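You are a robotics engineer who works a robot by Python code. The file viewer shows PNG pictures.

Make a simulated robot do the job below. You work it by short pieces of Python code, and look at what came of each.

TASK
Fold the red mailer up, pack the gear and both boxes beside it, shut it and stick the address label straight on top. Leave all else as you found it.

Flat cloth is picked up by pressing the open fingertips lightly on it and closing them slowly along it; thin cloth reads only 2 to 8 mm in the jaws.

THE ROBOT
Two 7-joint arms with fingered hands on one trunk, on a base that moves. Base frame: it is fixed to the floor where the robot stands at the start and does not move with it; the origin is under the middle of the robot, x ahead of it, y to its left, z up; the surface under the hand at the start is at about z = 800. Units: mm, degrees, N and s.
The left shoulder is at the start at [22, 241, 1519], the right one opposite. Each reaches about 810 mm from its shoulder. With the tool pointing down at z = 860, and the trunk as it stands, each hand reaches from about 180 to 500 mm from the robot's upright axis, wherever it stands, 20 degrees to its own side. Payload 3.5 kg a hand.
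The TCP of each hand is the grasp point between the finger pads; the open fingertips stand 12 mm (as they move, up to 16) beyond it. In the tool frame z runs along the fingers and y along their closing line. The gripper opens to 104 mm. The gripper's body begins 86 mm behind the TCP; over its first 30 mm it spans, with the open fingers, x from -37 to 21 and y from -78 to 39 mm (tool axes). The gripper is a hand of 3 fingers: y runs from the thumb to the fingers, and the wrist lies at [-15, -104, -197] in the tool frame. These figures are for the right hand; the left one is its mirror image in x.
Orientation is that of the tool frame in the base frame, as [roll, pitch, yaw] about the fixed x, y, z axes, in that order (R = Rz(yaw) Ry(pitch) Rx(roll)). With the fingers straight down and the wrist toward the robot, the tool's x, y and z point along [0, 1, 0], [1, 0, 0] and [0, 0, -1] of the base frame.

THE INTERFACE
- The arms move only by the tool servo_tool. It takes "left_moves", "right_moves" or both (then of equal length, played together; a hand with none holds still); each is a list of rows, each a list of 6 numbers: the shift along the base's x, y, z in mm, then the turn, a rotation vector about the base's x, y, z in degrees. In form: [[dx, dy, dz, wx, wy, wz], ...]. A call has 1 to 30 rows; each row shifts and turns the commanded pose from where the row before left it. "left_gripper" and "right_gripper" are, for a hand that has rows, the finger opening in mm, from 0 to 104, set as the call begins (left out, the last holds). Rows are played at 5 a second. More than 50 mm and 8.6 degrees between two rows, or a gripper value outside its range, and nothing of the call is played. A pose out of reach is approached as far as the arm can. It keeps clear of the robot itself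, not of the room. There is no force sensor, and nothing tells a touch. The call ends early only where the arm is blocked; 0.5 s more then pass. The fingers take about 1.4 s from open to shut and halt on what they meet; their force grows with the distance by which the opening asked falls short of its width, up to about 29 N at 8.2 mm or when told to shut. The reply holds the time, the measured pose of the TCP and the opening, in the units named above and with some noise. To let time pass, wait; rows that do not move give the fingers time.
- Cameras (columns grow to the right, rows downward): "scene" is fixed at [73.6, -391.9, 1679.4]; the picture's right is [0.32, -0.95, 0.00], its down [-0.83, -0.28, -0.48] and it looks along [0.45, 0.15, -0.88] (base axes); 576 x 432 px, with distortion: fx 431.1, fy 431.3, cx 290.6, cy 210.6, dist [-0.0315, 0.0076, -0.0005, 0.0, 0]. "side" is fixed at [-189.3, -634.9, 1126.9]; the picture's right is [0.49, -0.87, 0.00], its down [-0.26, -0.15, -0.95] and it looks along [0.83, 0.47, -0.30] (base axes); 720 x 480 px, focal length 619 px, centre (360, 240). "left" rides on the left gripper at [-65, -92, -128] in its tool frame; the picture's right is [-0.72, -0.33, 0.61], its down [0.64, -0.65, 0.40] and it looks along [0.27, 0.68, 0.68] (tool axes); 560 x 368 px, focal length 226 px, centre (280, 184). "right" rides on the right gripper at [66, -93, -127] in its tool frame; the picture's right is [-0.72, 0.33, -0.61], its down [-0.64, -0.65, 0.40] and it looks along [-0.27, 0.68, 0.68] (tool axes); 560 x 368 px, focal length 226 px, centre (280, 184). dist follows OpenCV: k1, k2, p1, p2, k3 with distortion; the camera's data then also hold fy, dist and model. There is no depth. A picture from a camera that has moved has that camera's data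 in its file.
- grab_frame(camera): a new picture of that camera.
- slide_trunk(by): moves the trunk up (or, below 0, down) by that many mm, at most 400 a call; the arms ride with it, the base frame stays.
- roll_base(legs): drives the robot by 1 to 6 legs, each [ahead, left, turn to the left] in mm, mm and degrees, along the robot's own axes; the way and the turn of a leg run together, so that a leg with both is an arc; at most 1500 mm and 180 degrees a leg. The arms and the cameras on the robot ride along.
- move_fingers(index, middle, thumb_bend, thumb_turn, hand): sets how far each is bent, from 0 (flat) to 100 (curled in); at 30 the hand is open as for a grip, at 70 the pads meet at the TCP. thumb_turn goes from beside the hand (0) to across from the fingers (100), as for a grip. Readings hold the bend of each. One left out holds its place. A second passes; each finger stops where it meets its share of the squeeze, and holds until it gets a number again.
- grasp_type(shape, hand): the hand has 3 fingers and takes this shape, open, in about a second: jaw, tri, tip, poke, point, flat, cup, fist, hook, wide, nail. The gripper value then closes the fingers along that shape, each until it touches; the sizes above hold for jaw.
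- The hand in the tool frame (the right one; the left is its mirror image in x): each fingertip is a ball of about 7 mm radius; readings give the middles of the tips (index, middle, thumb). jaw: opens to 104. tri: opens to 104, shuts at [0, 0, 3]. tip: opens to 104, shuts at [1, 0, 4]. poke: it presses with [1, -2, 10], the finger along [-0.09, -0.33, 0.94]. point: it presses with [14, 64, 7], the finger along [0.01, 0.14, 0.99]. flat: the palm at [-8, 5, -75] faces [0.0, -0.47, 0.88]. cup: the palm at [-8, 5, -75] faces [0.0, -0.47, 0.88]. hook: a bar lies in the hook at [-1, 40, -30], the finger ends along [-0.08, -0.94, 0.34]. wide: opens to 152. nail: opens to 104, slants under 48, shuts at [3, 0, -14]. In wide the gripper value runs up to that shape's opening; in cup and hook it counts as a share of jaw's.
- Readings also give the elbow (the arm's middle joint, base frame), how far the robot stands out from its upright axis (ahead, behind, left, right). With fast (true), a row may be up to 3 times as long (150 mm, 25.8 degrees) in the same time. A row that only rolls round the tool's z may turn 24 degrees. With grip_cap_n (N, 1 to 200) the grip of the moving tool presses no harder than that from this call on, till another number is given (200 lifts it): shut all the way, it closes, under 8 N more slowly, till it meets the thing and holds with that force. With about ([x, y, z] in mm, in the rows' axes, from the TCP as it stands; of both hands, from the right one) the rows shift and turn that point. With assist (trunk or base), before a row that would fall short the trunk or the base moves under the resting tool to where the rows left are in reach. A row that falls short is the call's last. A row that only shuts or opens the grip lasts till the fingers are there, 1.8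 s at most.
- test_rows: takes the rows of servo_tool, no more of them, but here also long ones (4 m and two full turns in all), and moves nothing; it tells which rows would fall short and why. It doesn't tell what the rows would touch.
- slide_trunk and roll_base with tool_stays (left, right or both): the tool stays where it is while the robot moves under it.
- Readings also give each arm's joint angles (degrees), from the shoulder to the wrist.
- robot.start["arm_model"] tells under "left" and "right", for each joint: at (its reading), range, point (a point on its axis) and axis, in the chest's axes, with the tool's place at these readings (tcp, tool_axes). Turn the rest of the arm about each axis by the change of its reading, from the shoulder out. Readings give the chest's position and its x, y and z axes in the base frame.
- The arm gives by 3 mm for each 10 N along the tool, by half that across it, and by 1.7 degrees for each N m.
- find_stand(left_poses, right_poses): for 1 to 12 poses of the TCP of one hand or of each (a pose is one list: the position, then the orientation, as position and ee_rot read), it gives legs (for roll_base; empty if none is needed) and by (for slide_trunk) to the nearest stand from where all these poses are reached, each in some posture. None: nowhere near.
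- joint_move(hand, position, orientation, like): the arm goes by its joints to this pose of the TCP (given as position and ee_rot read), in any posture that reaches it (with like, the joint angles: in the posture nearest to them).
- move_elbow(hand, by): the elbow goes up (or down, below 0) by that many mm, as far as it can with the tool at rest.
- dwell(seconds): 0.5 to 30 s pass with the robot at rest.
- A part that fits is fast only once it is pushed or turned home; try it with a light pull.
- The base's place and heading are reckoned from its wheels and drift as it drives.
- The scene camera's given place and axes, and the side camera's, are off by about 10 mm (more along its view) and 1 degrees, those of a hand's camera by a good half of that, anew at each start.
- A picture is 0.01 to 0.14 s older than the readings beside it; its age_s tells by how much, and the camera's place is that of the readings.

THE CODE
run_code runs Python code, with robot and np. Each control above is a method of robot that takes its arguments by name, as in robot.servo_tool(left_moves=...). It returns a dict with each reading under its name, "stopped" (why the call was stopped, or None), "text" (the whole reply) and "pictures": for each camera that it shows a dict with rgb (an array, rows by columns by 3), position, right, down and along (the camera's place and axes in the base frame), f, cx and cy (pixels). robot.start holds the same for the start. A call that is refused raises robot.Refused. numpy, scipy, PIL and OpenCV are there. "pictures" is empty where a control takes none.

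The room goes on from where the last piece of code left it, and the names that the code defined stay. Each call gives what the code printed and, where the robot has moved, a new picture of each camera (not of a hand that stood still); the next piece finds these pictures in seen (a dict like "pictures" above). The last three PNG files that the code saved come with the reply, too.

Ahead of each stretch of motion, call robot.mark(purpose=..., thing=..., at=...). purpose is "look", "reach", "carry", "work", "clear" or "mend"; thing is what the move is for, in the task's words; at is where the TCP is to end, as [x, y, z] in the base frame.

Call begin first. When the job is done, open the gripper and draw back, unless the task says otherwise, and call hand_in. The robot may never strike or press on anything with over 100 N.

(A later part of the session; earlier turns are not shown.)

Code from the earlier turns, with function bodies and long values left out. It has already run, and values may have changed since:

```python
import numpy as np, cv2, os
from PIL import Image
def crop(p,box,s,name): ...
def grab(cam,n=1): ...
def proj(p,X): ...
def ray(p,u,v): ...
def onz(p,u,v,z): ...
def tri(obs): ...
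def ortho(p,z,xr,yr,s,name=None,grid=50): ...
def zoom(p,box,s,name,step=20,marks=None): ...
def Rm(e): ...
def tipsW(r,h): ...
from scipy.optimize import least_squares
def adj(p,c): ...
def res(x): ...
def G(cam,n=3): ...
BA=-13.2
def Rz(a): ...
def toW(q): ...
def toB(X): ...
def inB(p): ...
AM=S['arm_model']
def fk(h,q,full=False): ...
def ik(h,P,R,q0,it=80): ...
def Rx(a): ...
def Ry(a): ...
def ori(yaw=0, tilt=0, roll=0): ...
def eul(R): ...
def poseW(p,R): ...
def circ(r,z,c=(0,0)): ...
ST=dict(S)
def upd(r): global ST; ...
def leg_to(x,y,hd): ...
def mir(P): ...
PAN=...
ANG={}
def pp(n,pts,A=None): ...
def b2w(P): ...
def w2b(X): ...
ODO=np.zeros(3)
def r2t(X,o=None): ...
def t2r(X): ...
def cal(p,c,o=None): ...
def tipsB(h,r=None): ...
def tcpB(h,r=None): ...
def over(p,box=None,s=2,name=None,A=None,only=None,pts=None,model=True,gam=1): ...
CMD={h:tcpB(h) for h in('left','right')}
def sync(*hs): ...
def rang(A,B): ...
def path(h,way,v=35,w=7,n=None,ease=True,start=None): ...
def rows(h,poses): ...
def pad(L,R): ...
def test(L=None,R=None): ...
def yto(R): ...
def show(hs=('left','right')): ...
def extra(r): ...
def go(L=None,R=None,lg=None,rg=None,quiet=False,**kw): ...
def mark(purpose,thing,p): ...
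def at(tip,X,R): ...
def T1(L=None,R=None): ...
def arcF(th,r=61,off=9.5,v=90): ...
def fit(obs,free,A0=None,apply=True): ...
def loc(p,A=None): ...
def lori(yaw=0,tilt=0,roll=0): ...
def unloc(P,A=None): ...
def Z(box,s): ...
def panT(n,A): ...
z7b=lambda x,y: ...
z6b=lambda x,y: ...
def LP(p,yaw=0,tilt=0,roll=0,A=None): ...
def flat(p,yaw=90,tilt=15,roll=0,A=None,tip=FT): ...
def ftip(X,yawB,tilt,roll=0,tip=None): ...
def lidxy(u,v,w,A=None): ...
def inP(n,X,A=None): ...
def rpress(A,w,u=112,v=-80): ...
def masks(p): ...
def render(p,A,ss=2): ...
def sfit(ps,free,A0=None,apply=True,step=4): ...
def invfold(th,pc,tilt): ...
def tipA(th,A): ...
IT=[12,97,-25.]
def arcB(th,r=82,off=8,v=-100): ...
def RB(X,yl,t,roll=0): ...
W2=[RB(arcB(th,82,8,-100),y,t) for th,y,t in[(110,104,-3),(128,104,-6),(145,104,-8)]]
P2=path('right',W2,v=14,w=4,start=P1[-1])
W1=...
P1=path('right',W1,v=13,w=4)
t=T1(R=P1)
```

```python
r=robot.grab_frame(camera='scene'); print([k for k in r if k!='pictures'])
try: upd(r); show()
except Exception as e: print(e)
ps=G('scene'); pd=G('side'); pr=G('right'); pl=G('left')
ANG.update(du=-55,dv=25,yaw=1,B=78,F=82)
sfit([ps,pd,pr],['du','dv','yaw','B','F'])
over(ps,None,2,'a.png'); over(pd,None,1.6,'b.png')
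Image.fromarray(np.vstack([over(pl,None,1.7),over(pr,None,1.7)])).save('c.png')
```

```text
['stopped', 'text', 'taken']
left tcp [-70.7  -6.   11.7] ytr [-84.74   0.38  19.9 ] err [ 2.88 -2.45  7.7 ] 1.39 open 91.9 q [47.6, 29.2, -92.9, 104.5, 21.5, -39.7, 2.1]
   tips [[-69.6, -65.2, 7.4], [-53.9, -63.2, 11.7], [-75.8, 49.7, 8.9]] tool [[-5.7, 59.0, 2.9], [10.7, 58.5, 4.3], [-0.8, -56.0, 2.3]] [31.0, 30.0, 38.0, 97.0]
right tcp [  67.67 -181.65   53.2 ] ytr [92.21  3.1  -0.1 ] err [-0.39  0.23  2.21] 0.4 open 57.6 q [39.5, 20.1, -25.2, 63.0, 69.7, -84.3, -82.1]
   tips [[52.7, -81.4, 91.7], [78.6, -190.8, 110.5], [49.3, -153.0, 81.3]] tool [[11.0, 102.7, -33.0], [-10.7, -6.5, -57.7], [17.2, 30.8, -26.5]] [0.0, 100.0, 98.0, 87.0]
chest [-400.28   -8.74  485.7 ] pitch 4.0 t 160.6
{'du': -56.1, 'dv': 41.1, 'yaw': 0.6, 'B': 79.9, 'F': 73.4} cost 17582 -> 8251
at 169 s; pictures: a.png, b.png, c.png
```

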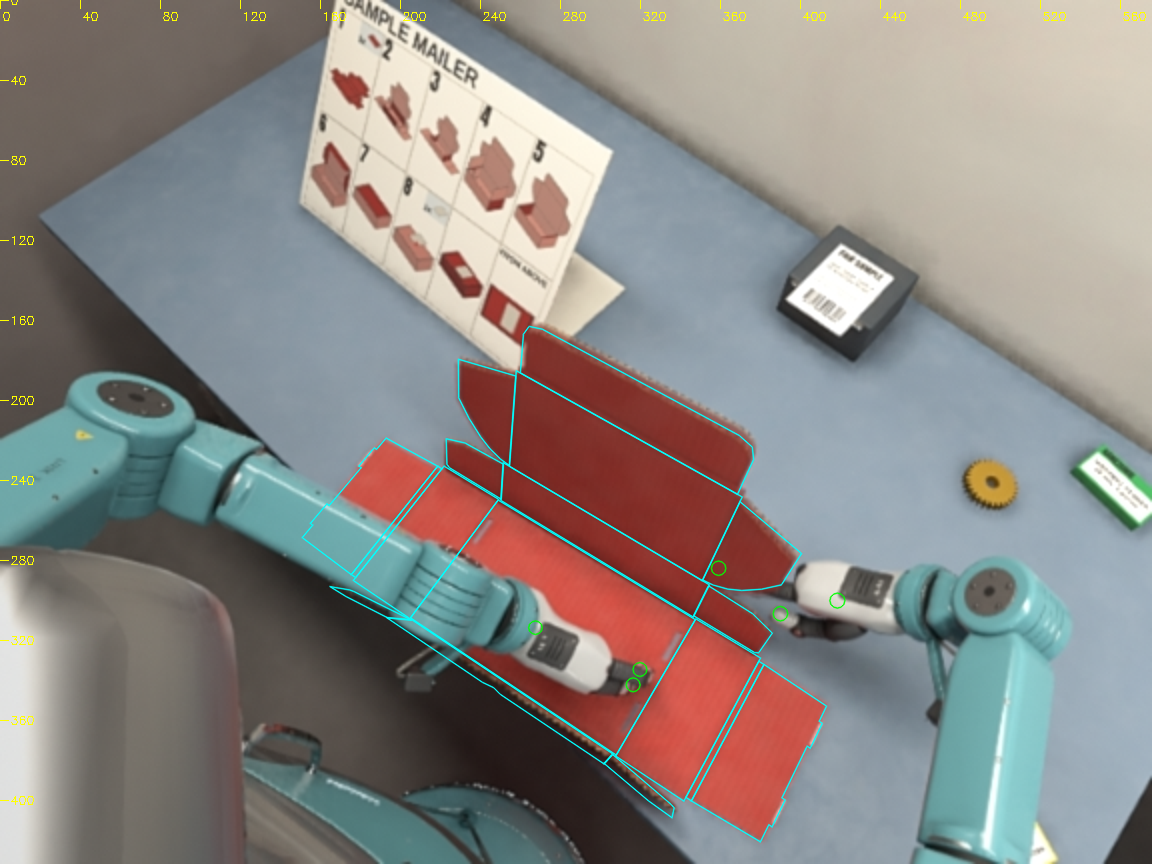

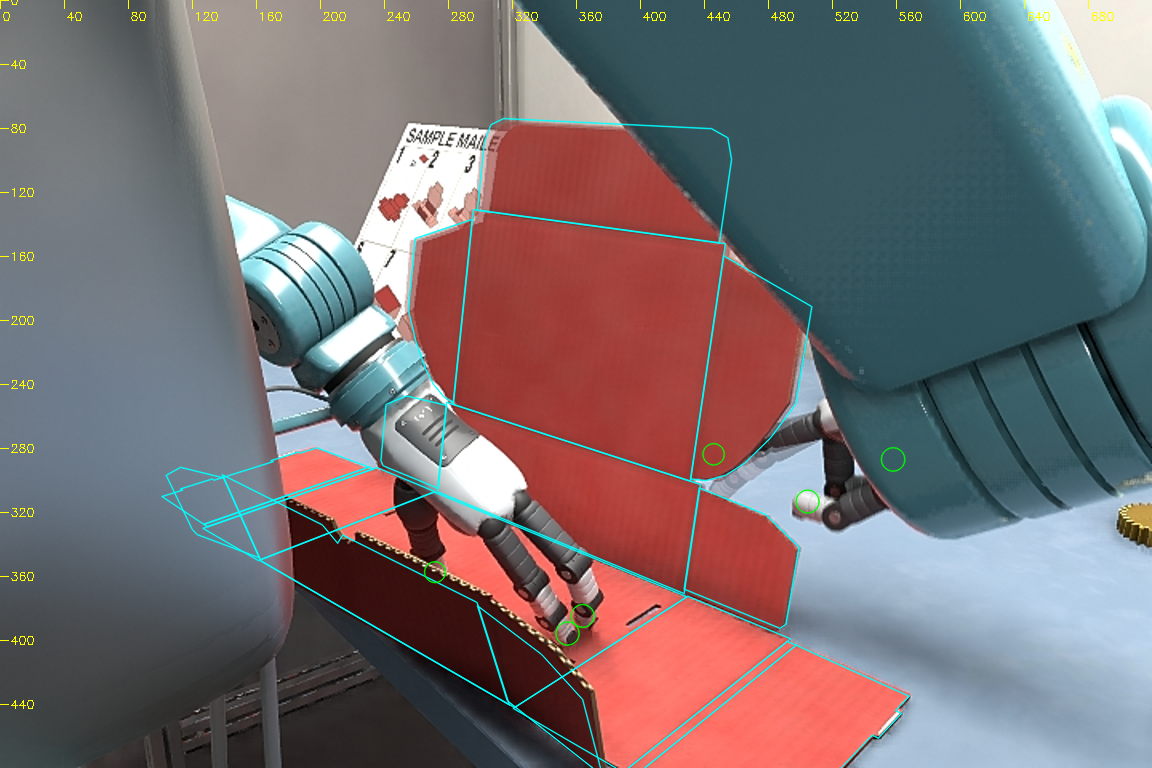

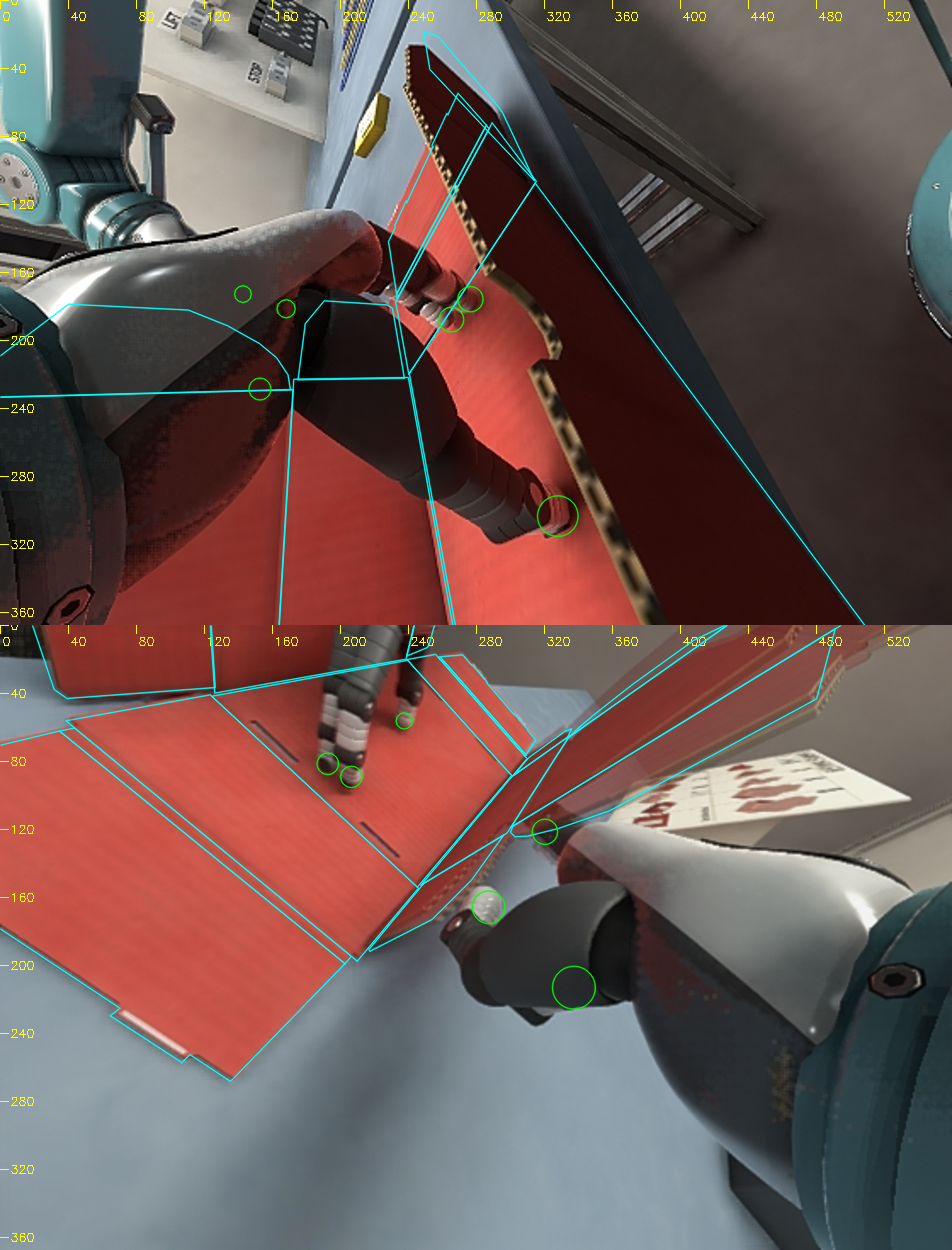

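```python
ANG['F']=82
print(unloc(tipsB('right')[0]),unloc(CMD['right'][0]+CMD['right'][1]@np.array(IT)))
W1=[RB(arcB(81,100,9,-112),95,3),RB(arcB(88,101,8,-85),101,2),RB(arcB(100,100,8,-78),104,0)]
P1=path('right',W1,v=11,w=4)
t=T1(R=P1); print(len(P1),t)
if 'every row' in t:
    mark('work','red mailer: fold the back wall up',P1[-1][0])
    go(R=P1)
    r=upd(robot.move_fingers(index=12,hand='right')); show()
    ANG['B']=100
    ps=G('scene',1); pd=G('side',1); pr=G('right',1)
    sfit([ps,pd,pr],['du','dv','yaw','B'])
    over(ps,None,2,'a.png'); over(pd,None,1.6,'b.png'); over(pr,None,1.7,'c.png')
    print(inP('B',tipsB('right')[0]))
```

```text
[ 107.56 -123.67   91.69] [ 106.53 -129.23   81.03]
9 every row is in reach
right tcp [  51.11 -127.7    76.2 ] ytr [104.8   0.3  -0.1] err [-0.18 -0.75  0.33] 0.37 open 51.0 q [43.0, 15.5, -31.4, 66.7, 67.5, -90.4, -81.4]
   tips [[15.1, -37.9, 100.7], [63.1, -131.6, 133.9], [26.6, -102.5, 102.8]] tool [[11.8, 96.1, -24.0], [-10.7, -6.5, -57.7], [17.2, 30.8, -26.5]] [0.0, 100.0, 98.0, 87.0]
chest [-400.55   -8.9   485.7 ] pitch 4.0 t 174.3
left tcp [-71.19  -7.86  12.5 ] ytr [-84.98   1.32  20.01] err [ 2.39 -4.31  8.5 ] 2.32 open 101.1 q [47.6, 29.3, -92.9, 104.6, 21.6, -38.9, 2.0]
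   tips [[-70.8, -61.5, 8.2], [-54.6, -65.1, 13.5], [-76.6, 51.7, 9.5]] tool [[-5.9, 53.4, 3.7], [10.7, 58.5, 4.3], [-0.7, -59.9, 1.5]] [35.0, 30.0, 30.0, 97.0]
right tcp [  51.14 -127.39   76.4 ] ytr [104.8   0.3   0. ] err [-0.15 -0.44  0.53] 0.36 open 40.3 q [43.1, 15.4, -31.4, 66.7, 67.5, -90.4, -81.4]
   tips [[21.4, -50.0, 88.5], [63.2, -131.2, 134.1], [26.7, -102.1, 103.1]] tool [[9.0, 82.5, -11.7], [-10.7, -6.5, -57.7], [17.2, 30.8, -26.5]] [13.0, 100.0, 98.0, 87.0]
chest [-400.65   -8.92  485.7 ] pitch 4.0 t 175.2
{'du': -63.5, 'dv': 43.3, 'yaw': 3.6, 'B': 49.0} cost 21651 -> 11667
[145.35 -98.37  59.24]
at 175 s; pictures: scene, right, left, side, a.png, b.png, c.png
```

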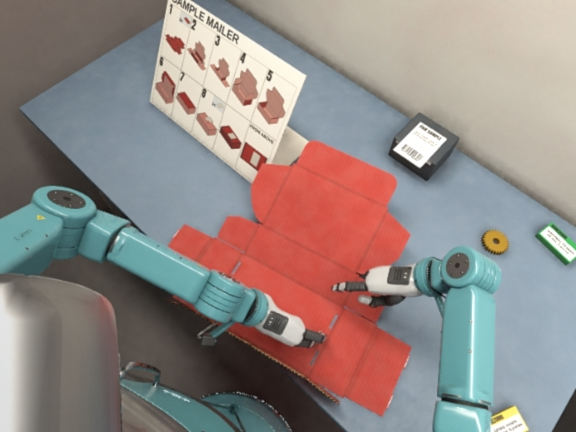

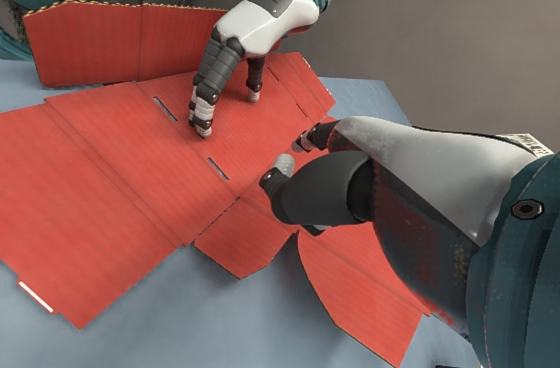

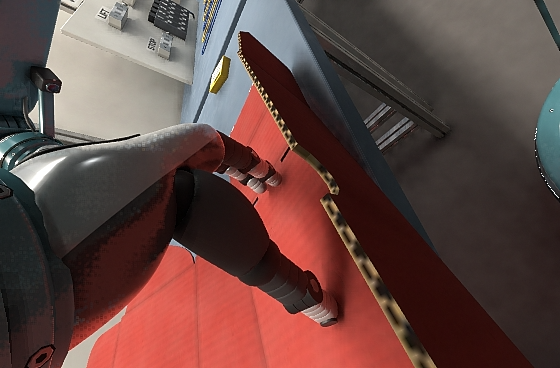

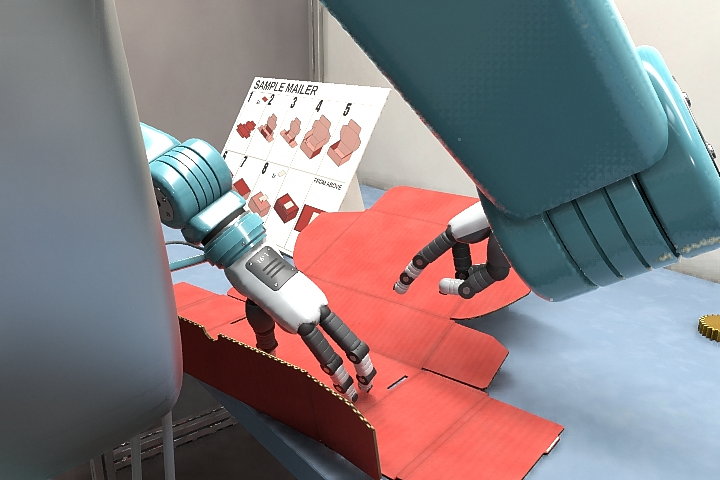

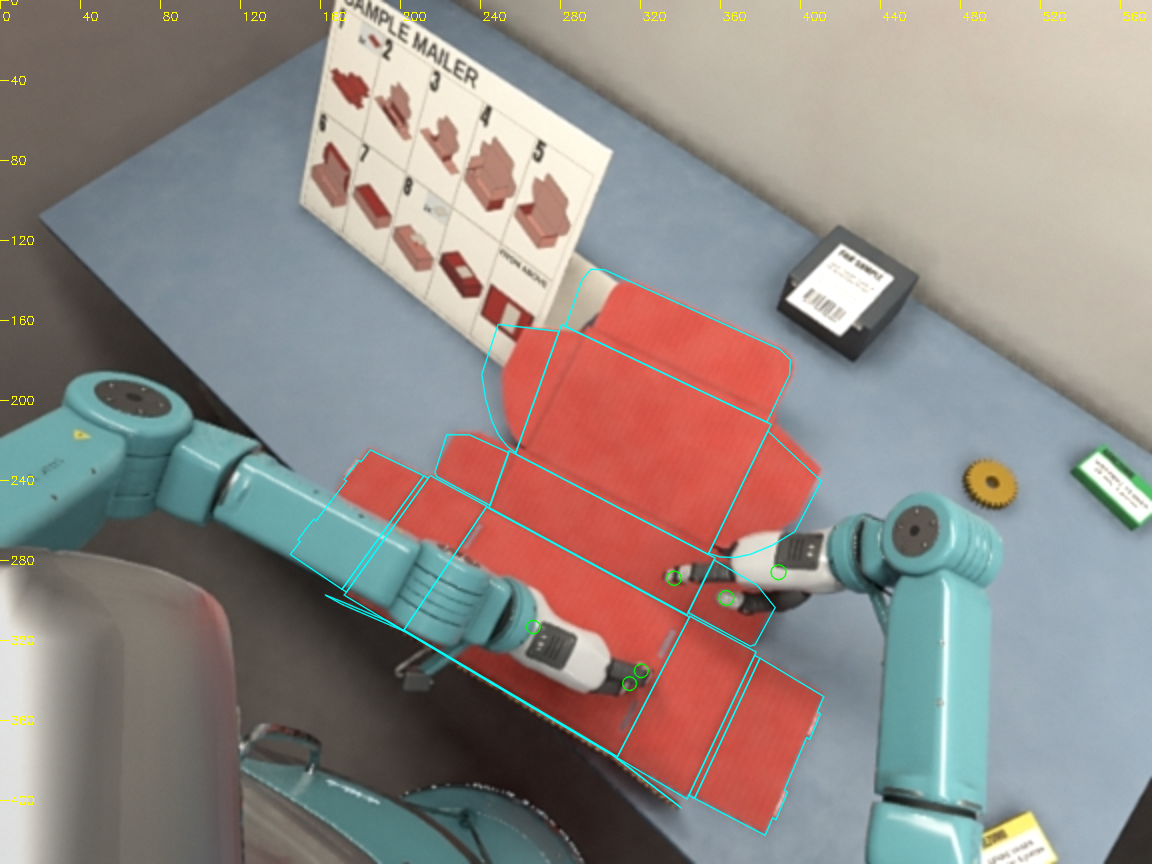

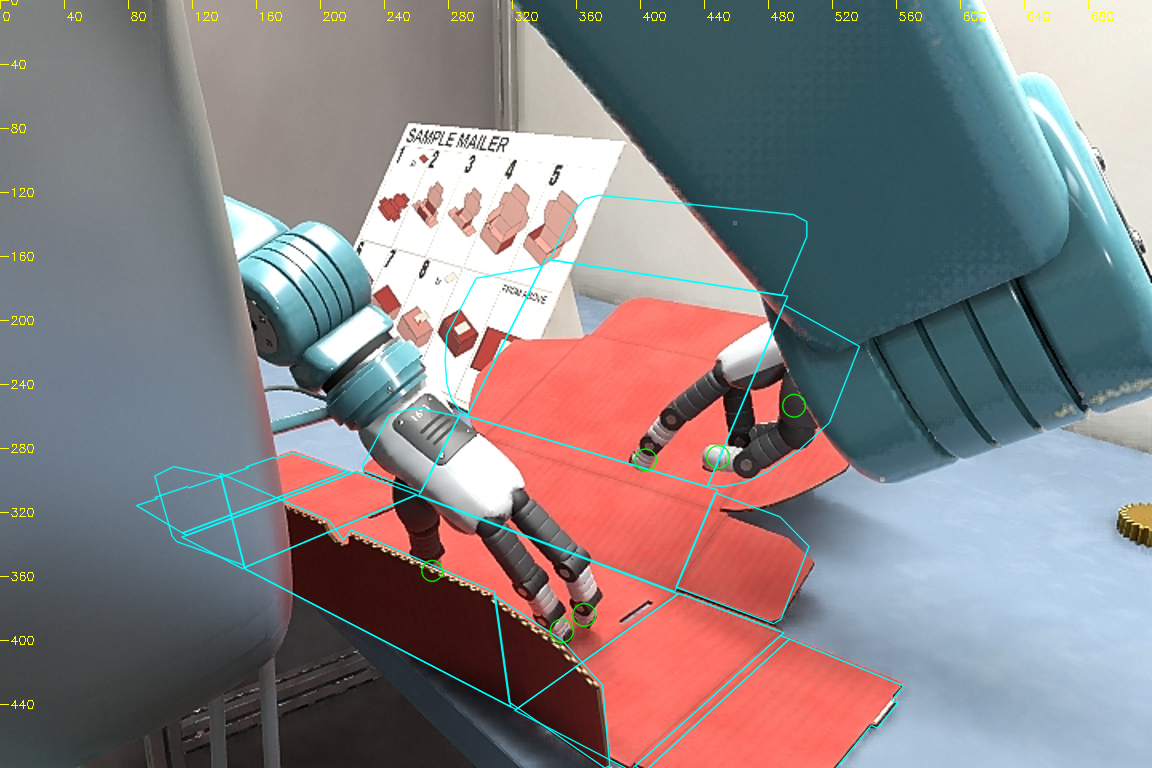

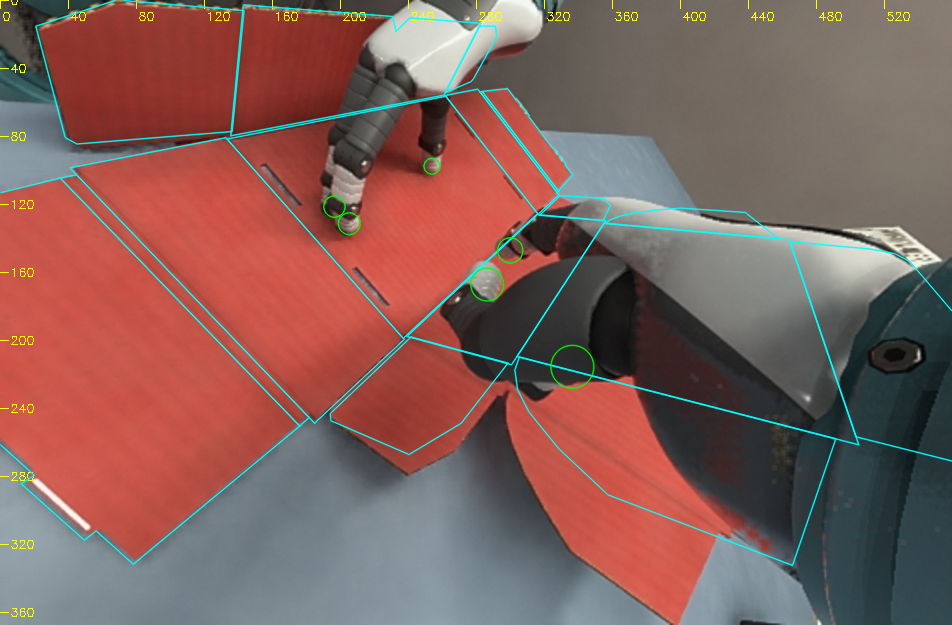

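```python
ps=G('scene'); pd=G('side'); pr=G('right'); pl=G('left')
ANG.update(B=30,lid=0,du=-61,dv=43,yaw=3)
sfit([ps,pd,pr],['du','dv','yaw','B','lid'])
sfit([ps,pd,pr,pl],['F','dR','dL','eBR','tuck'])
over(ps,None,2,'a.png'); over(pd,None,1.6,'b.png')
Image.fromarray(np.vstack([over(pl,None,1.7),over(pr,None,1.7)])).save('c.png')
```

```text
{'du': -63.2, 'dv': 44.0, 'yaw': 3.5, 'B': 24.3, 'lid': -0.2} cost 11336 -> 9503
{'F': 78.5, 'dR': 1.9, 'dL': 30.4, 'eBR': 0.1, 'tuck': 2.7} cost 11899 -> 11380
at 175 s; pictures: a.png, b.png, c.png
```

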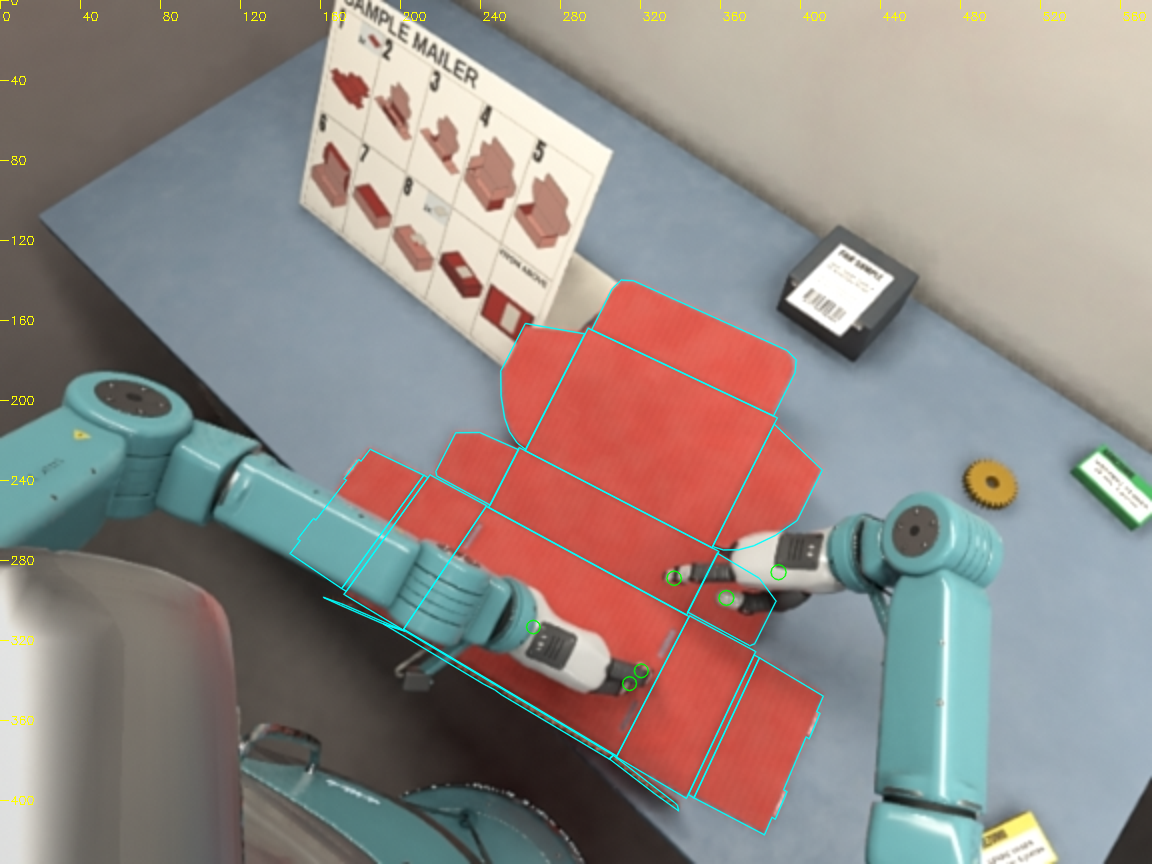

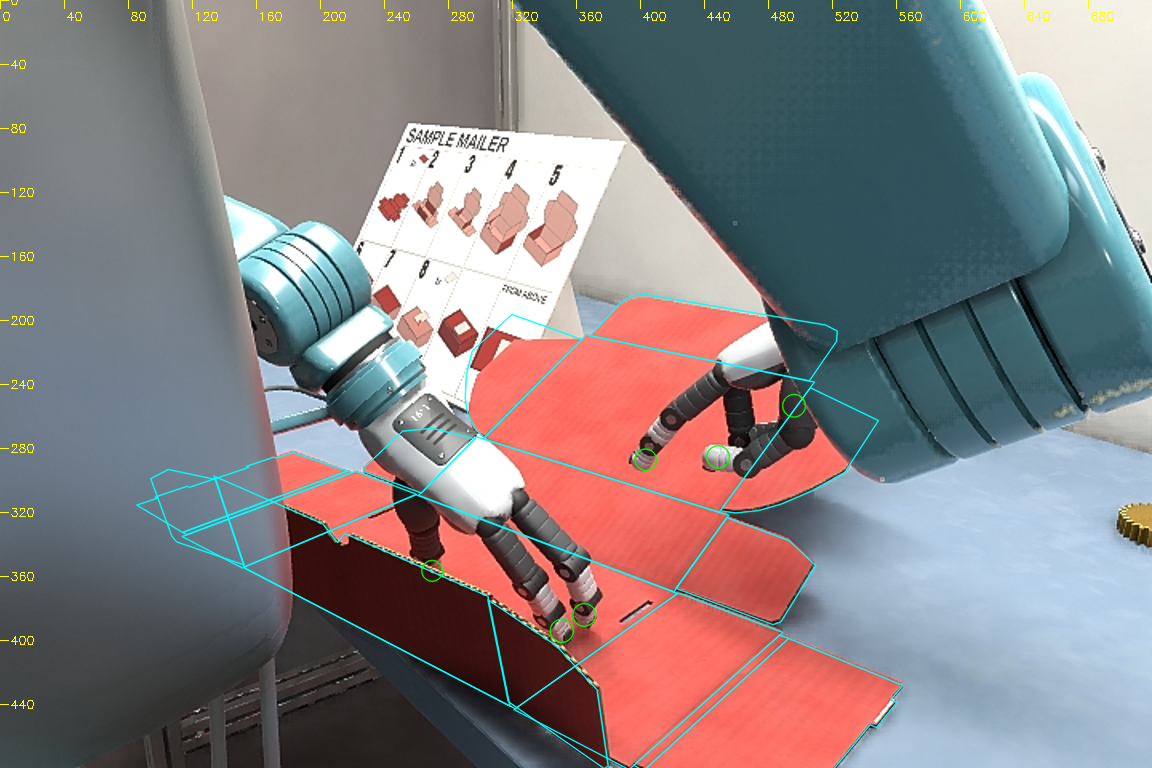

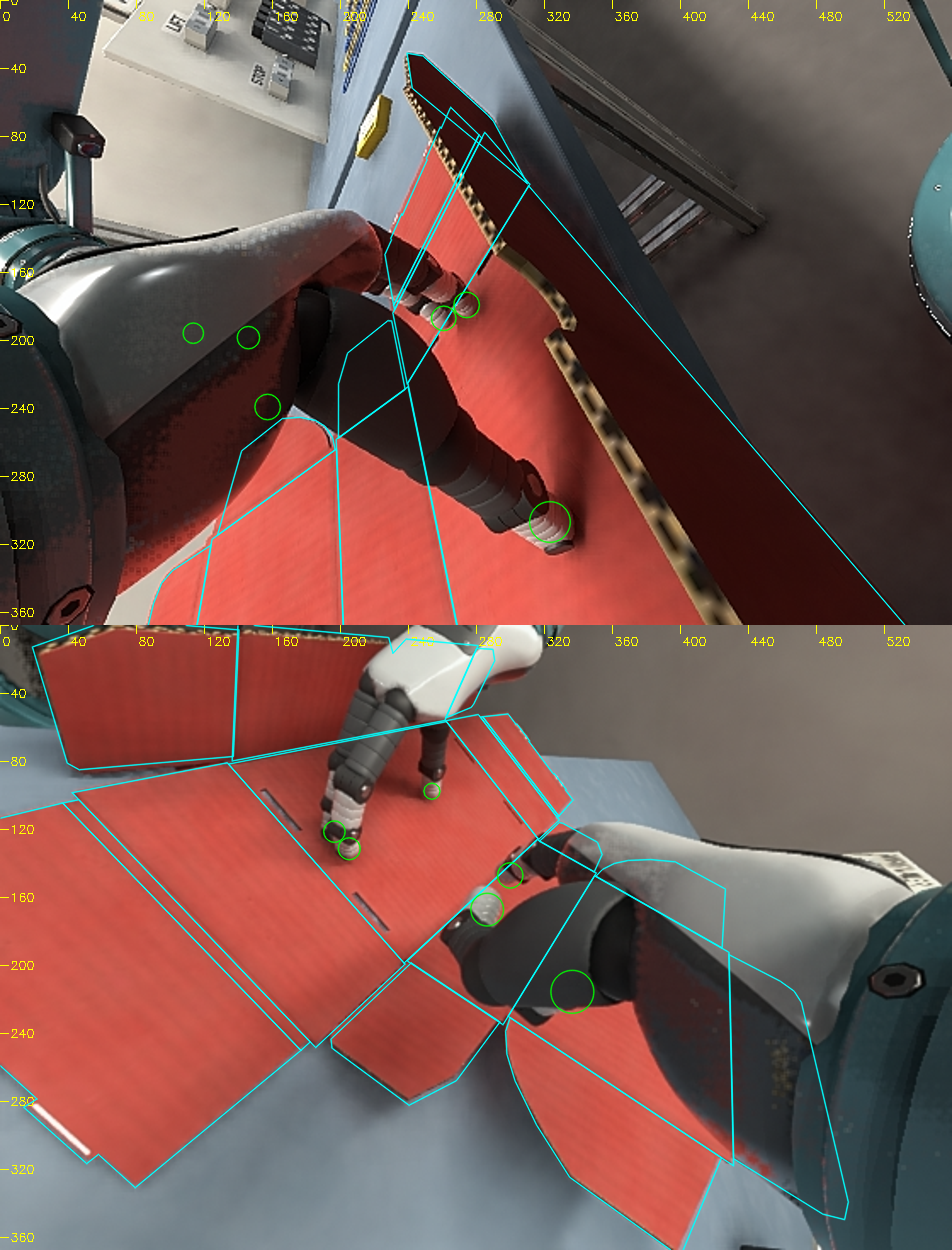

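```python
ANG.update(dL=0,dR=0,eBR=0,tuck=0,lid=0,F=81)
over(pd,(170,200,410,420),4.4,'a.png',model=False)
over(pd,(370,180,570,330),5,'b.png',model=False)
over(pr,(160,0,360,150),5,'c.png',model=False)
```

```text
at 175 s; pictures: a.png, b.png, c.png
```

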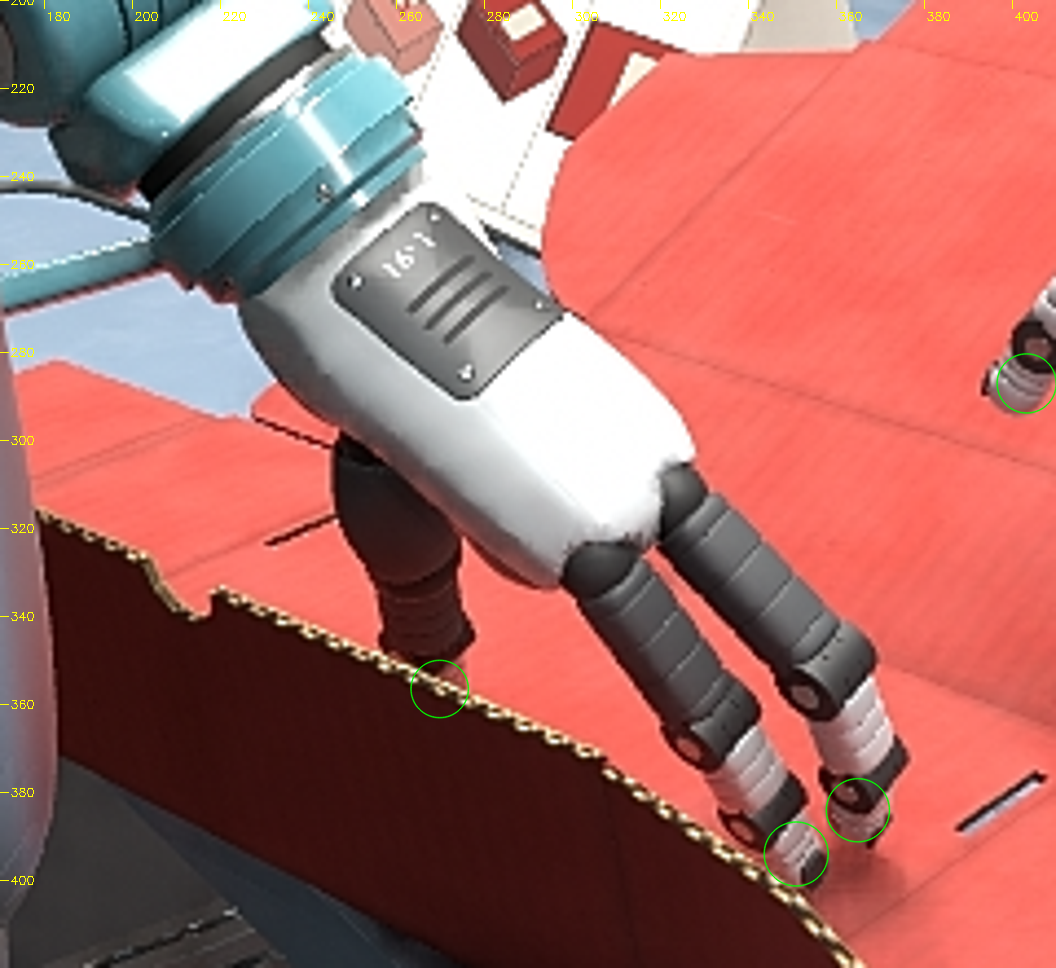

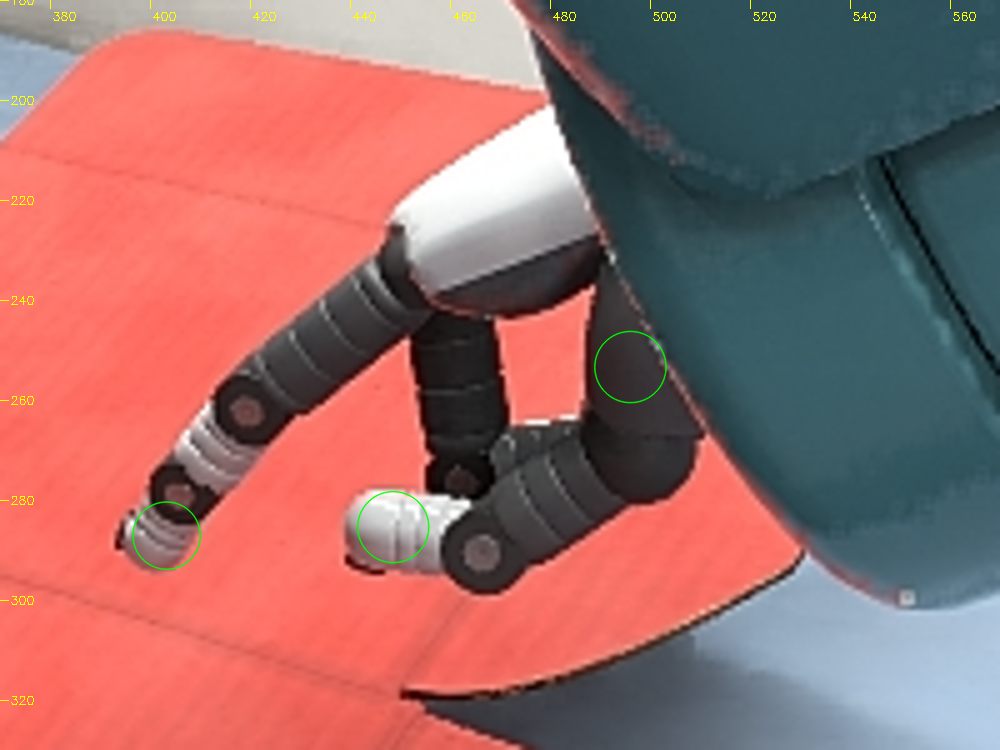

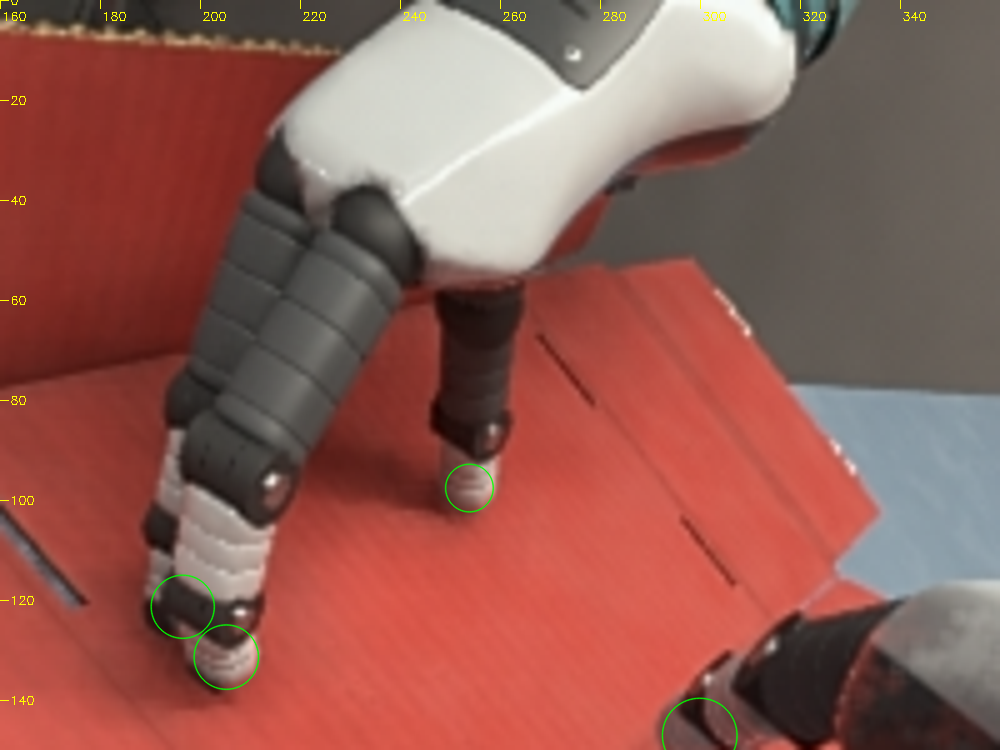

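```python
def ray(p,uv):
    a=w2b(p['position']); b=w2b(onz(p,[uv],801+0.)[0]) if False else None
    return a
def inplane(p,uv,h,x):
    P,R=tcpB(h)
    f=lambda yz: proj(p,b2w(P+R@np.array([x,*yz])))[0]-np.array(uv)
    return least_squares(f,[0,-40.]).x.round(0)
for nm,uv,x in [('MCP',(452,234),14),('PIP',(419,262),20),('DIP',(406,279),17),('tip',(402,288),9),('thIP',(466,290),27),('thMCP',(497,270),25),('midPIP',(462,276),-3)]:
    print('R',nm,inplane(pd,uv,'right',x))
for nm,uv,x in [('MCP',(324,313),14),('PIP',(353,357),4),('DIP',(363,380),4),('iMCP',(308,330),-11),('iPIP',(326,369),-17),('iDIP',(338,388),-14),('thMCP',(260,322),-2),('thIP',(266,346),0),('thCMC',(255,303),-3)]:
    print('L',nm,inplane(pd,uv,'left',x))
P,R=tcpB('left')
for nm,a,b in [('MCP',(324,313),(235,46)),('PIP',(357,352),(207,92)),('DIP',(366,377),(203,122)),('iMCP',(308,330),(218,34)),('thIP',(266,346),(254,85))]:
    f=lambda X: np.r_[proj(pd,b2w(P+R@X))[0]-a,proj(pr,b2w(P+R@X))[0]-b]
    so=least_squares(f,[0,0,-40.]); print(nm,so.x.round(0),np.abs(so.fun).max().round(1))
```

```text
R MCP [ 31. -78.]
R PIP [ 62. -46.]
R DIP [ 76. -25.]
R tip [ 84. -10.]
R thIP [ 10. -29.]
R thMCP [-18. -54.]
R midPIP [ 24. -31.]
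L MCP [ 30. -76.]
L PIP [ 61. -40.]
L DIP [ 65. -11.]
L iMCP [ 31. -76.]
L iPIP [ 44. -37.]
L iDIP [ 48. -10.]
L thMCP [-50. -52.]
L thIP [-60. -13.]
L thCMC [-45. -80.]
MCP [  9.  35. -81.] 0.2
PIP [  9.  63. -42.] 0.1
DIP [10. 64. -9.] 0.3
iMCP [-13.  33. -80.] 1.5
thIP [ -3. -55. -18.] 0.3
at 175 s; pictures: none, as the robot has not moved
```

```python
def ray(p,u,v):
    x0=(u-p['cx'])/p['f']; y0=(v-p['cy'])/p.get('fy',p['f']); x,y=x0,y0
    if 'dist' in p:
        k1,k2,p1,p2,k3=p['dist']
        for _ in range(10):
            r2=x*x+y*y; f=1+k1*r2+k2*r2**2+k3*r2**3
            x,y=(x0-2*p1*x*y-p2*(r2+2*x*x))/f,(y0-p1*(r2+2*y*y)-2*p2*x*y)/f
    d=np.array(p['along'])+x*np.array(p['right'])+y*np.array(p['down']); return d/np.linalg.norm(d)
print(proj(ps,onz(ps,100,50,800)))
def hand(h,op):
    k=op/104.; S={}
    def mix(a,b): return np.array(a,float)*(1-k)+np.array(b,float)*k
    def chain(nm,pts,rs):
        L=[]
        for (a,ra),(b,rb) in zip(zip(pts,rs),zip(pts[1:],rs[1:])):
            n=max(2,int(np.linalg.norm(b-a)/6))
            L+=[np.r_[a+(b-a)*t,ra+(rb-ra)*t] for t in np.arange(n)/n]
        S[nm]=np.array(L); S[nm+'T']=np.array([np.r_[pts[-1],7]])
    for nm,xm,xt in(('i',12,6),('m',-12,-11)):
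        chain(nm,[np.array([xm,33,-79.]),np.r_[xm*.5+xt*.5,mix((25,-34),(61,-41))],np.r_[xt,mix((13,-8),(64,-11))],np.r_[xt,mix((7,4),(59,3.5))]],[10,9.5,8,7])
    chain('t',[np.array([2,-45,-85.]),np.r_[2,mix((-34,-48),(-50,-52))],np.r_[1,mix((-19,-14),(-57,-17))],np.r_[0,mix((-8,3),(-60,2.5))]],[15,12,9,7])
    S['palm']=np.array([[8,20,-86,15],[-21,20,-86,15],[-7,20,-86,15],[6,-5,-99,17],[-20,-5,-99,17],[5,-30,-112,18],[-19,-30,-112,18],[3,-55,-108,20],[-18,-55,-120,20]],float)
    S['wrist']=np.array([[-15,-70,-148,38],[-15,-104,-197,48]],float)
    S['cam']=np.array([[68,-98,-132,22],[35,-92,-147,10]],float)
    if h=='left':
        for n in S: S[n]=S[n]*[-1,1,1,1]
    return S
def polyd(Q,poly):
    poly=np.array(poly,float); a=poly; b=np.roll(poly,-1,0); e=b-a
    t=np.clip(((Q[:,None]-a)*e).sum(-1)/(e*e).sum(-1),0,1); d=np.linalg.norm(Q[:,None]-(a+t[...,None]*e),axis=-1).min(1)
    y=Q[:,1:2]; c=((a[:,1]>y)!=(b[:,1]>y))&(Q[:,0:1]<a[:,0]+(y-a[:,1])*e[:,0]/np.where(e[:,1]==0,1e-9,e[:,1]))
    return np.where(c.sum(1)%2==1,0,d)
def clear(h,pose,op,A=None,lim=6,table=True):
    A=ANG if A is None else A; p,R=pose; S=hand(h,op); out={}
    T={n:panT(n,A) for n in PAN}
    for k,s in S.items():
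        X=p+s[:,:3]@R.T
        if table: out[k+'-table']=(X[:,2]+1-s[:,3]).min()
        for n in PAN:
            q=(X-T[n][1])@T[n][0]; d=np.hypot(polyd(q[:,:2],PAN[n][3]),q[:,2]-.6)-1-s[:,3]; out[k+'-'+n]=d.min()
    return {k:round(float(v),1) for k,v in sorted(out.items(),key=lambda kv:kv[1]) if v<lim}
def side_ori(phi,s,psi=0,h='right'):
    a=np.radians(phi); y=np.array([np.sin(a),0,-np.cos(a)]); z=np.array([0,1.,0]); R=np.c_[np.cross(y,z),y,z]
    R=Rz(psi)@Rx(-s)@R
    if h=='left': M=np.diag([1,-1.,1]); R=M@R@np.diag([-1.,1,1])
    return Rz(ANG['yaw'])@R
print(clear('left',tcpB('left'),104))
OP=44; TI=hand('right',OP)['iT'][0,:3]; print(TI)
def RJ(th,r,v,off,phi,s,psi): return at(TI,loc(arcB(th,r,off,v)),side_ori(phi,s,psi))
for a in [(24,135,-195,13,50,10,5),(24,135,-150,13,50,10,5),(24,130,-110,12,50,10,5),(40,115,-102,8,58,10,5),(60,102,-100,8,70,12,5),(90,95,-100,8,85,20,5),(120,90,-100,8,98,28,5),(145,88,-100,8,108,32,5)]:
    A=dict(ANG); A['B']=a[0]; A['lid']=min(0,(121-a[0])*1.33)
    P=RJ(*a); print(a,P[0].round(0),clear('right',P,OP,A))
```

```text
[[100.    50.03]]
{'iT-base': -0.1, 'tT-base': 0.2, 'iT-table': 2.5, 'tT-table': 2.8, 't-base': 5.5, 'mT-base': 5.7}
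[ 6.   29.    3.79]
(24, 135, -195, 13, 50, 10, 5) [ 131. -143.   59.] {}
(24, 135, -150, 13, 50, 10, 5) [129. -98.  59.] {'iT-dR': 4.6, 'i-dR': 5.8}
(24, 130, -110, 12, 50, 10, 5) [121. -58.  57.] {'i-dR': -5.5, 'palm-dR': 2.4, 'iT-lid': 3.6, 'i-lid': 4.8, 'iT-dR': 4.8}
(40, 115, -102, 8, 58, 10, 5) [ 89. -53.  80.] {'i-dR': -6.6, 'palm-dR': -0.6, 'iT-lid': -0.4, 'i-lid': 1.2, 'm-dR': 4.5, 'mT-lid': 4.8}
(60, 102, -100, 8, 70, 12, 5) [ 52. -54.  90.] {'i-dR': -1.7, 'palm-dR': -1.0, 'iT-lid': -0.4, 'i-lid': 1.6, 'mT-lid': 2.6, 'm-lid': 4.7, 'm-dR': 5.7}
(90, 95, -100, 8, 85, 20, 5) [  2. -59.  94.] {'palm-dR': -5.5, 'mT-lid': -1.4, 'iT-lid': -0.4, 'mT-B': -0.2, 'm-lid': 1.4, 'm-dR': 2.1, 'i-lid': 2.4, 'm-B': 3.2, 'mT-dR': 3.7, 'i-dR': 5.7}
(120, 90, -100, 8, 98, 28, 5) [-42. -65.  76.] {'mT-lid': -5.2, 'mT-B': -5.1, 'palm-dR': -1.6, 'm-lid': -1.2, 'm-B': -0.9, 'm-dR': -0.8, 'iT-lid': -0.4, 'mT-dR': 0.4, 'i-lid': 3.6, 'm-eBR': 4.7}
(145, 88, -100, 8, 108, 32, 5) [-68. -70.  48.] {'mT-B': -7.7, 'mT-lid': -7.6, 'iT-lid': -7.5, 'i-lid': -4.5, 'm-lid': -4.4, 'm-dR': -3.6, 'm-B': -3.5, 'palm-dR': -3.0, 'mT-dR': -0.5, 'i-dR': 1.3, 'm-eBR': 2.7}
at 175 s; pictures: none, as the robot has not moved
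```

```python
OP=34; TI=hand('right',OP)['iT'][0,:3]
def touch(th,r,v,phi,s,psi,lid=0):
    A=dict(ANG); A['B']=th; A['lid']=lid
    off=12
    for _ in range(4):
        P=RJ(th,r,v,off,phi,s,psi); c=clear('right',P,OP,A,lim=40)
        off-=min(x for k,x in c.items() if k[:3] in('iT-','mT-') and 'table' not in k)
    P=RJ(th,r,v,off,phi,s,psi)
    return P,clear('right',P,OP,A),off
for a in [(24,135,-195,17,44,6,14),(24,135,-150,17,44,6,14),(24,130,-108,16,44,6,14)]:
    P=RJ(*a); print(a,P[0].round(0),clear('right',P,OP))
for a in [(30,126,-104,46,6,14),(42,115,-102,52,8,14),(60,102,-100,64,10,14),(90,94,-100,84,16,14),(120,88,-100,102,22,12,0),(135,82,-100,110,26,10,-18),(146,80,-100,114,28,8,-32)]:
    P,c,off=touch(*a); print(a,round(off,1),P[0].round(0),c,'wrist',(P[0]+P[1]@[-15,-104,-197]).round(0))
```

```text
(24, 135, -195, 17, 44, 6, 14) [ 139. -146.   54.] {}
(24, 135, -150, 17, 44, 6, 14) [ 137. -101.   54.] {}
(24, 130, -108, 16, 44, 6, 14) [129. -60.  53.] {'palm-dR': 2.2}
(30, 126, -104, 46, 6, 14) 8.4 [117. -57.  69.] {'palm-dR': -4.5, 'iT-lid': -0.0, 'i-lid': 2.4, 'i-dR': 3.8, 'mT-lid': 5.0} wrist [  92. -263.  151.]
(42, 115, -102, 52, 8, 14) 8.4 [ 93. -56.  82.] {'palm-dR': -4.6, 'iT-lid': -0.0, 'i-lid': 2.6, 'mT-lid': 3.4, 'i-dR': 5.0} wrist [  63. -263.  161.]
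(60, 102, -100, 64, 10, 14) 8.4 [ 59. -57.  91.] {'iT-lid': -0.0, 'mT-lid': 1.8, 'palm-dR': 2.0, 'i-lid': 3.1, 'm-lid': 4.9, 'm-dR': 5.9} wrist [  20. -267.  157.]
(90, 94, -100, 84, 16, 14) 9.0 [ 10. -62.  93.] {'mT-lid': 0.0, 'mT-B': 0.5, 'iT-lid': 0.6, 'm-lid': 3.8, 'i-lid': 4.3, 'm-B': 4.5, 'm-dR': 4.8, 'mT-dR': 5.2} wrist [ -33. -275.  143.]
(120, 88, -100, 102, 22, 12, 0) 12.0 [-30. -66.  75.] {'mT-B': 0.0, 'mT-lid': 0.5, 'iT-lid': 3.6, 'm-B': 4.4, 'm-lid': 4.5, 'mT-dR': 5.6, 'm-dR': 5.8} wrist [ -73. -282.  115.]
(135, 82, -100, 110, 26, 10, -18) 13.6 [-43. -68.  58.] {'mT-B': -0.0, 'iT-lid': 2.4, 'mT-lid': 3.3, 'm-B': 4.6} wrist [ -87. -283.  100.]
(146, 80, -100, 114, 28, 8, -32) 15.4 [-52. -69.  47.] {'mT-B': 0.0, 'iT-lid': 2.0, 'mT-lid': 4.1, 'm-B': 4.7} wrist [ -99. -283.   90.]
at 175 s; pictures: none, as the robot has not moved
```

```python
def chk(h,P,op,A=None,lim=4):
    for i,p in enumerate(P):
        c=clear(h,p,op,A,lim)
        if c: print(' ',i,p[0].round(0),dict(list(c.items())[:5]))
E0=RJ(24,130,-215,15,46,8,14); E1=RJ(24,128,-165,16,44,6,17); E2=RJ(24,124,-116,15,44,6,18)
Wa=[(np.array([85,-190,100.]),ori(65,0,25)),(np.array([125,-205,75.]),side_ori(64,25,16)),E0,E1,E2]
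PA=path('right',Wa,v=35,w=8.0); print(len(PA),T1(R=PA)); chk('right',PA[:6],90); chk('right',PA[6:],OP)
Wb=[]
for a in [(31,120,-114,45,6,18),(43,110,-107,51,8,18),(60,100,-101,64,10,16),(90,94,-99,84,16,14),(110,90,-98,96,20,13)]:
    P,c,off=touch(*a); Wb.append(P); print(a,round(off,1),c)
Wc=[touch(*a)[0] for a in[(122,86,-98,103,23,12,-2),(135,82,-98,110,26,10,-18),(145,80,-98,114,28,8,-32)]]
print(T1(R=Wa+Wb+Wc))
```

```text
26 right hand would fall short: row 20, 21, 22 (row 20: the arm is stretched; short by 11.0 mm and 6.0 degrees; the last pose is in reach with the trunk moved by -100.0 mm; with assist the robot looks for a place from which the rows are in reach)
(31, 120, -114, 45, 6, 18) 8.4 {'iT-lid': -0.0, 'iT-dR': 0.1, 'i-dR': 2.7, 'i-lid': 3.4, 'palm-dR': 4.5, 'mT-dR': 4.6, 'mT-lid': 5.0}
(43, 110, -107, 51, 8, 18) 8.4 {'iT-lid': -0.0, 'palm-dR': 1.1, 'i-lid': 3.0, 'mT-lid': 3.0, 'i-dR': 3.3, 'mT-dR': 3.5, 'iT-dR': 3.7, 'm-dR': 6.0}
(60, 100, -101, 64, 10, 16) 8.4 {'iT-lid': -0.0, 'mT-lid': 2.0, 'i-lid': 3.2, 'palm-dR': 4.4, 'm-lid': 5.2, 'mT-B': 5.3, 'm-dR': 5.9}
(90, 94, -99, 84, 16, 14) 9.0 {'mT-lid': 0.0, 'mT-B': 0.5, 'iT-lid': 0.6, 'm-lid': 3.8, 'i-lid': 4.3, 'm-B': 4.5, 'm-dR': 5.2}
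(110, 90, -98, 96, 20, 13) 11.0 {'mT-B': 0.0, 'mT-lid': 0.1, 'iT-lid': 2.6, 'm-B': 4.2, 'm-lid': 4.2}
right hand would fall short: row 3, 4, 5 (row 3: the arm is stretched; short by 26.0 mm and 14.0 degrees; another posture of the arm reaches the last pose; with assist the robot looks for a place from which the rows are in reach)
at 175 s; pictures: scene, side
```

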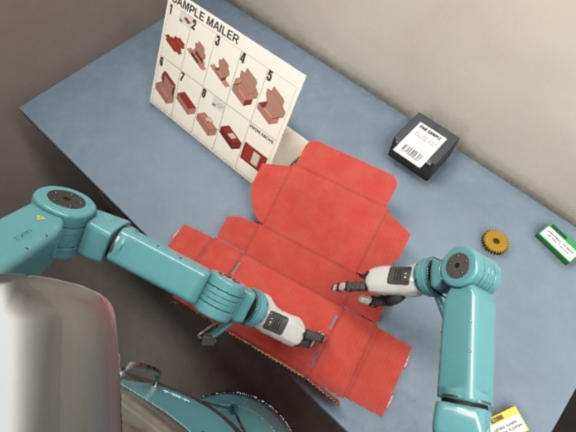

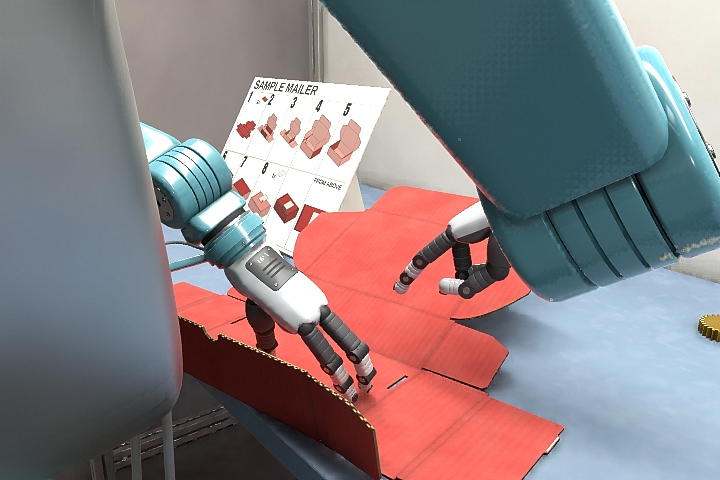

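```python
def chestT():
    Rc=np.array(ST['chest axes']).T; return np.array(ST['chest position']),Rc
def toChest(pose,dz=0):
    c,Rc=chestT(); p=t2r(b2w(pose[0])); R=Rz(BA-ODO[2])@pose[1]
    return Rc.T@(p-c-[0,0,dz]),Rc.T@R
def reach(h,pose,dz=0):
    p,R=toChest(pose,dz); w=p+R@np.array([-15 if h=='right' else 15,-104,-197]); return float(np.linalg.norm(w-np.array(AM[h]['point'][1])))
print([round(reach('right',p)) for p in Wa+Wb+Wc],[round(reach('right',p)) for p in PA[15:]])
for a in [(24,122,-205,14,54,10,4),(24,120,-160,14,52,8,8),(24,118,-122,13,50,8,12),(24,112,-118,12,52,8,12),(24,108,-116,12,54,8,12)]:
    P=RJ(*a); print(a,round(reach('right',P)),clear('right',P,OP))
```

```text
[555, 570, 609, 612, 606, 586, 557, 523, 486, 480, 481, 484, 484] [576, 573, 571, 584, 596, 605, 610, 611, 611, 609, 606]
(24, 122, -205, 14, 54, 10, 4) 570 {}
(24, 120, -160, 14, 52, 8, 8) 576 {}
(24, 118, -122, 13, 50, 8, 12) 580 {'iT-dR': 5.2}
(24, 112, -118, 12, 52, 8, 12) 577 {'iT-dR': 4.1, 'iT-lid': 4.4, 'i-dR': 5.3}
(24, 108, -116, 12, 54, 8, 12) 576 {'iT-dR': 4.1, 'iT-lid': 4.1, 'i-dR': 4.9}
at 175 s; pictures: none, as the robot has not moved
```

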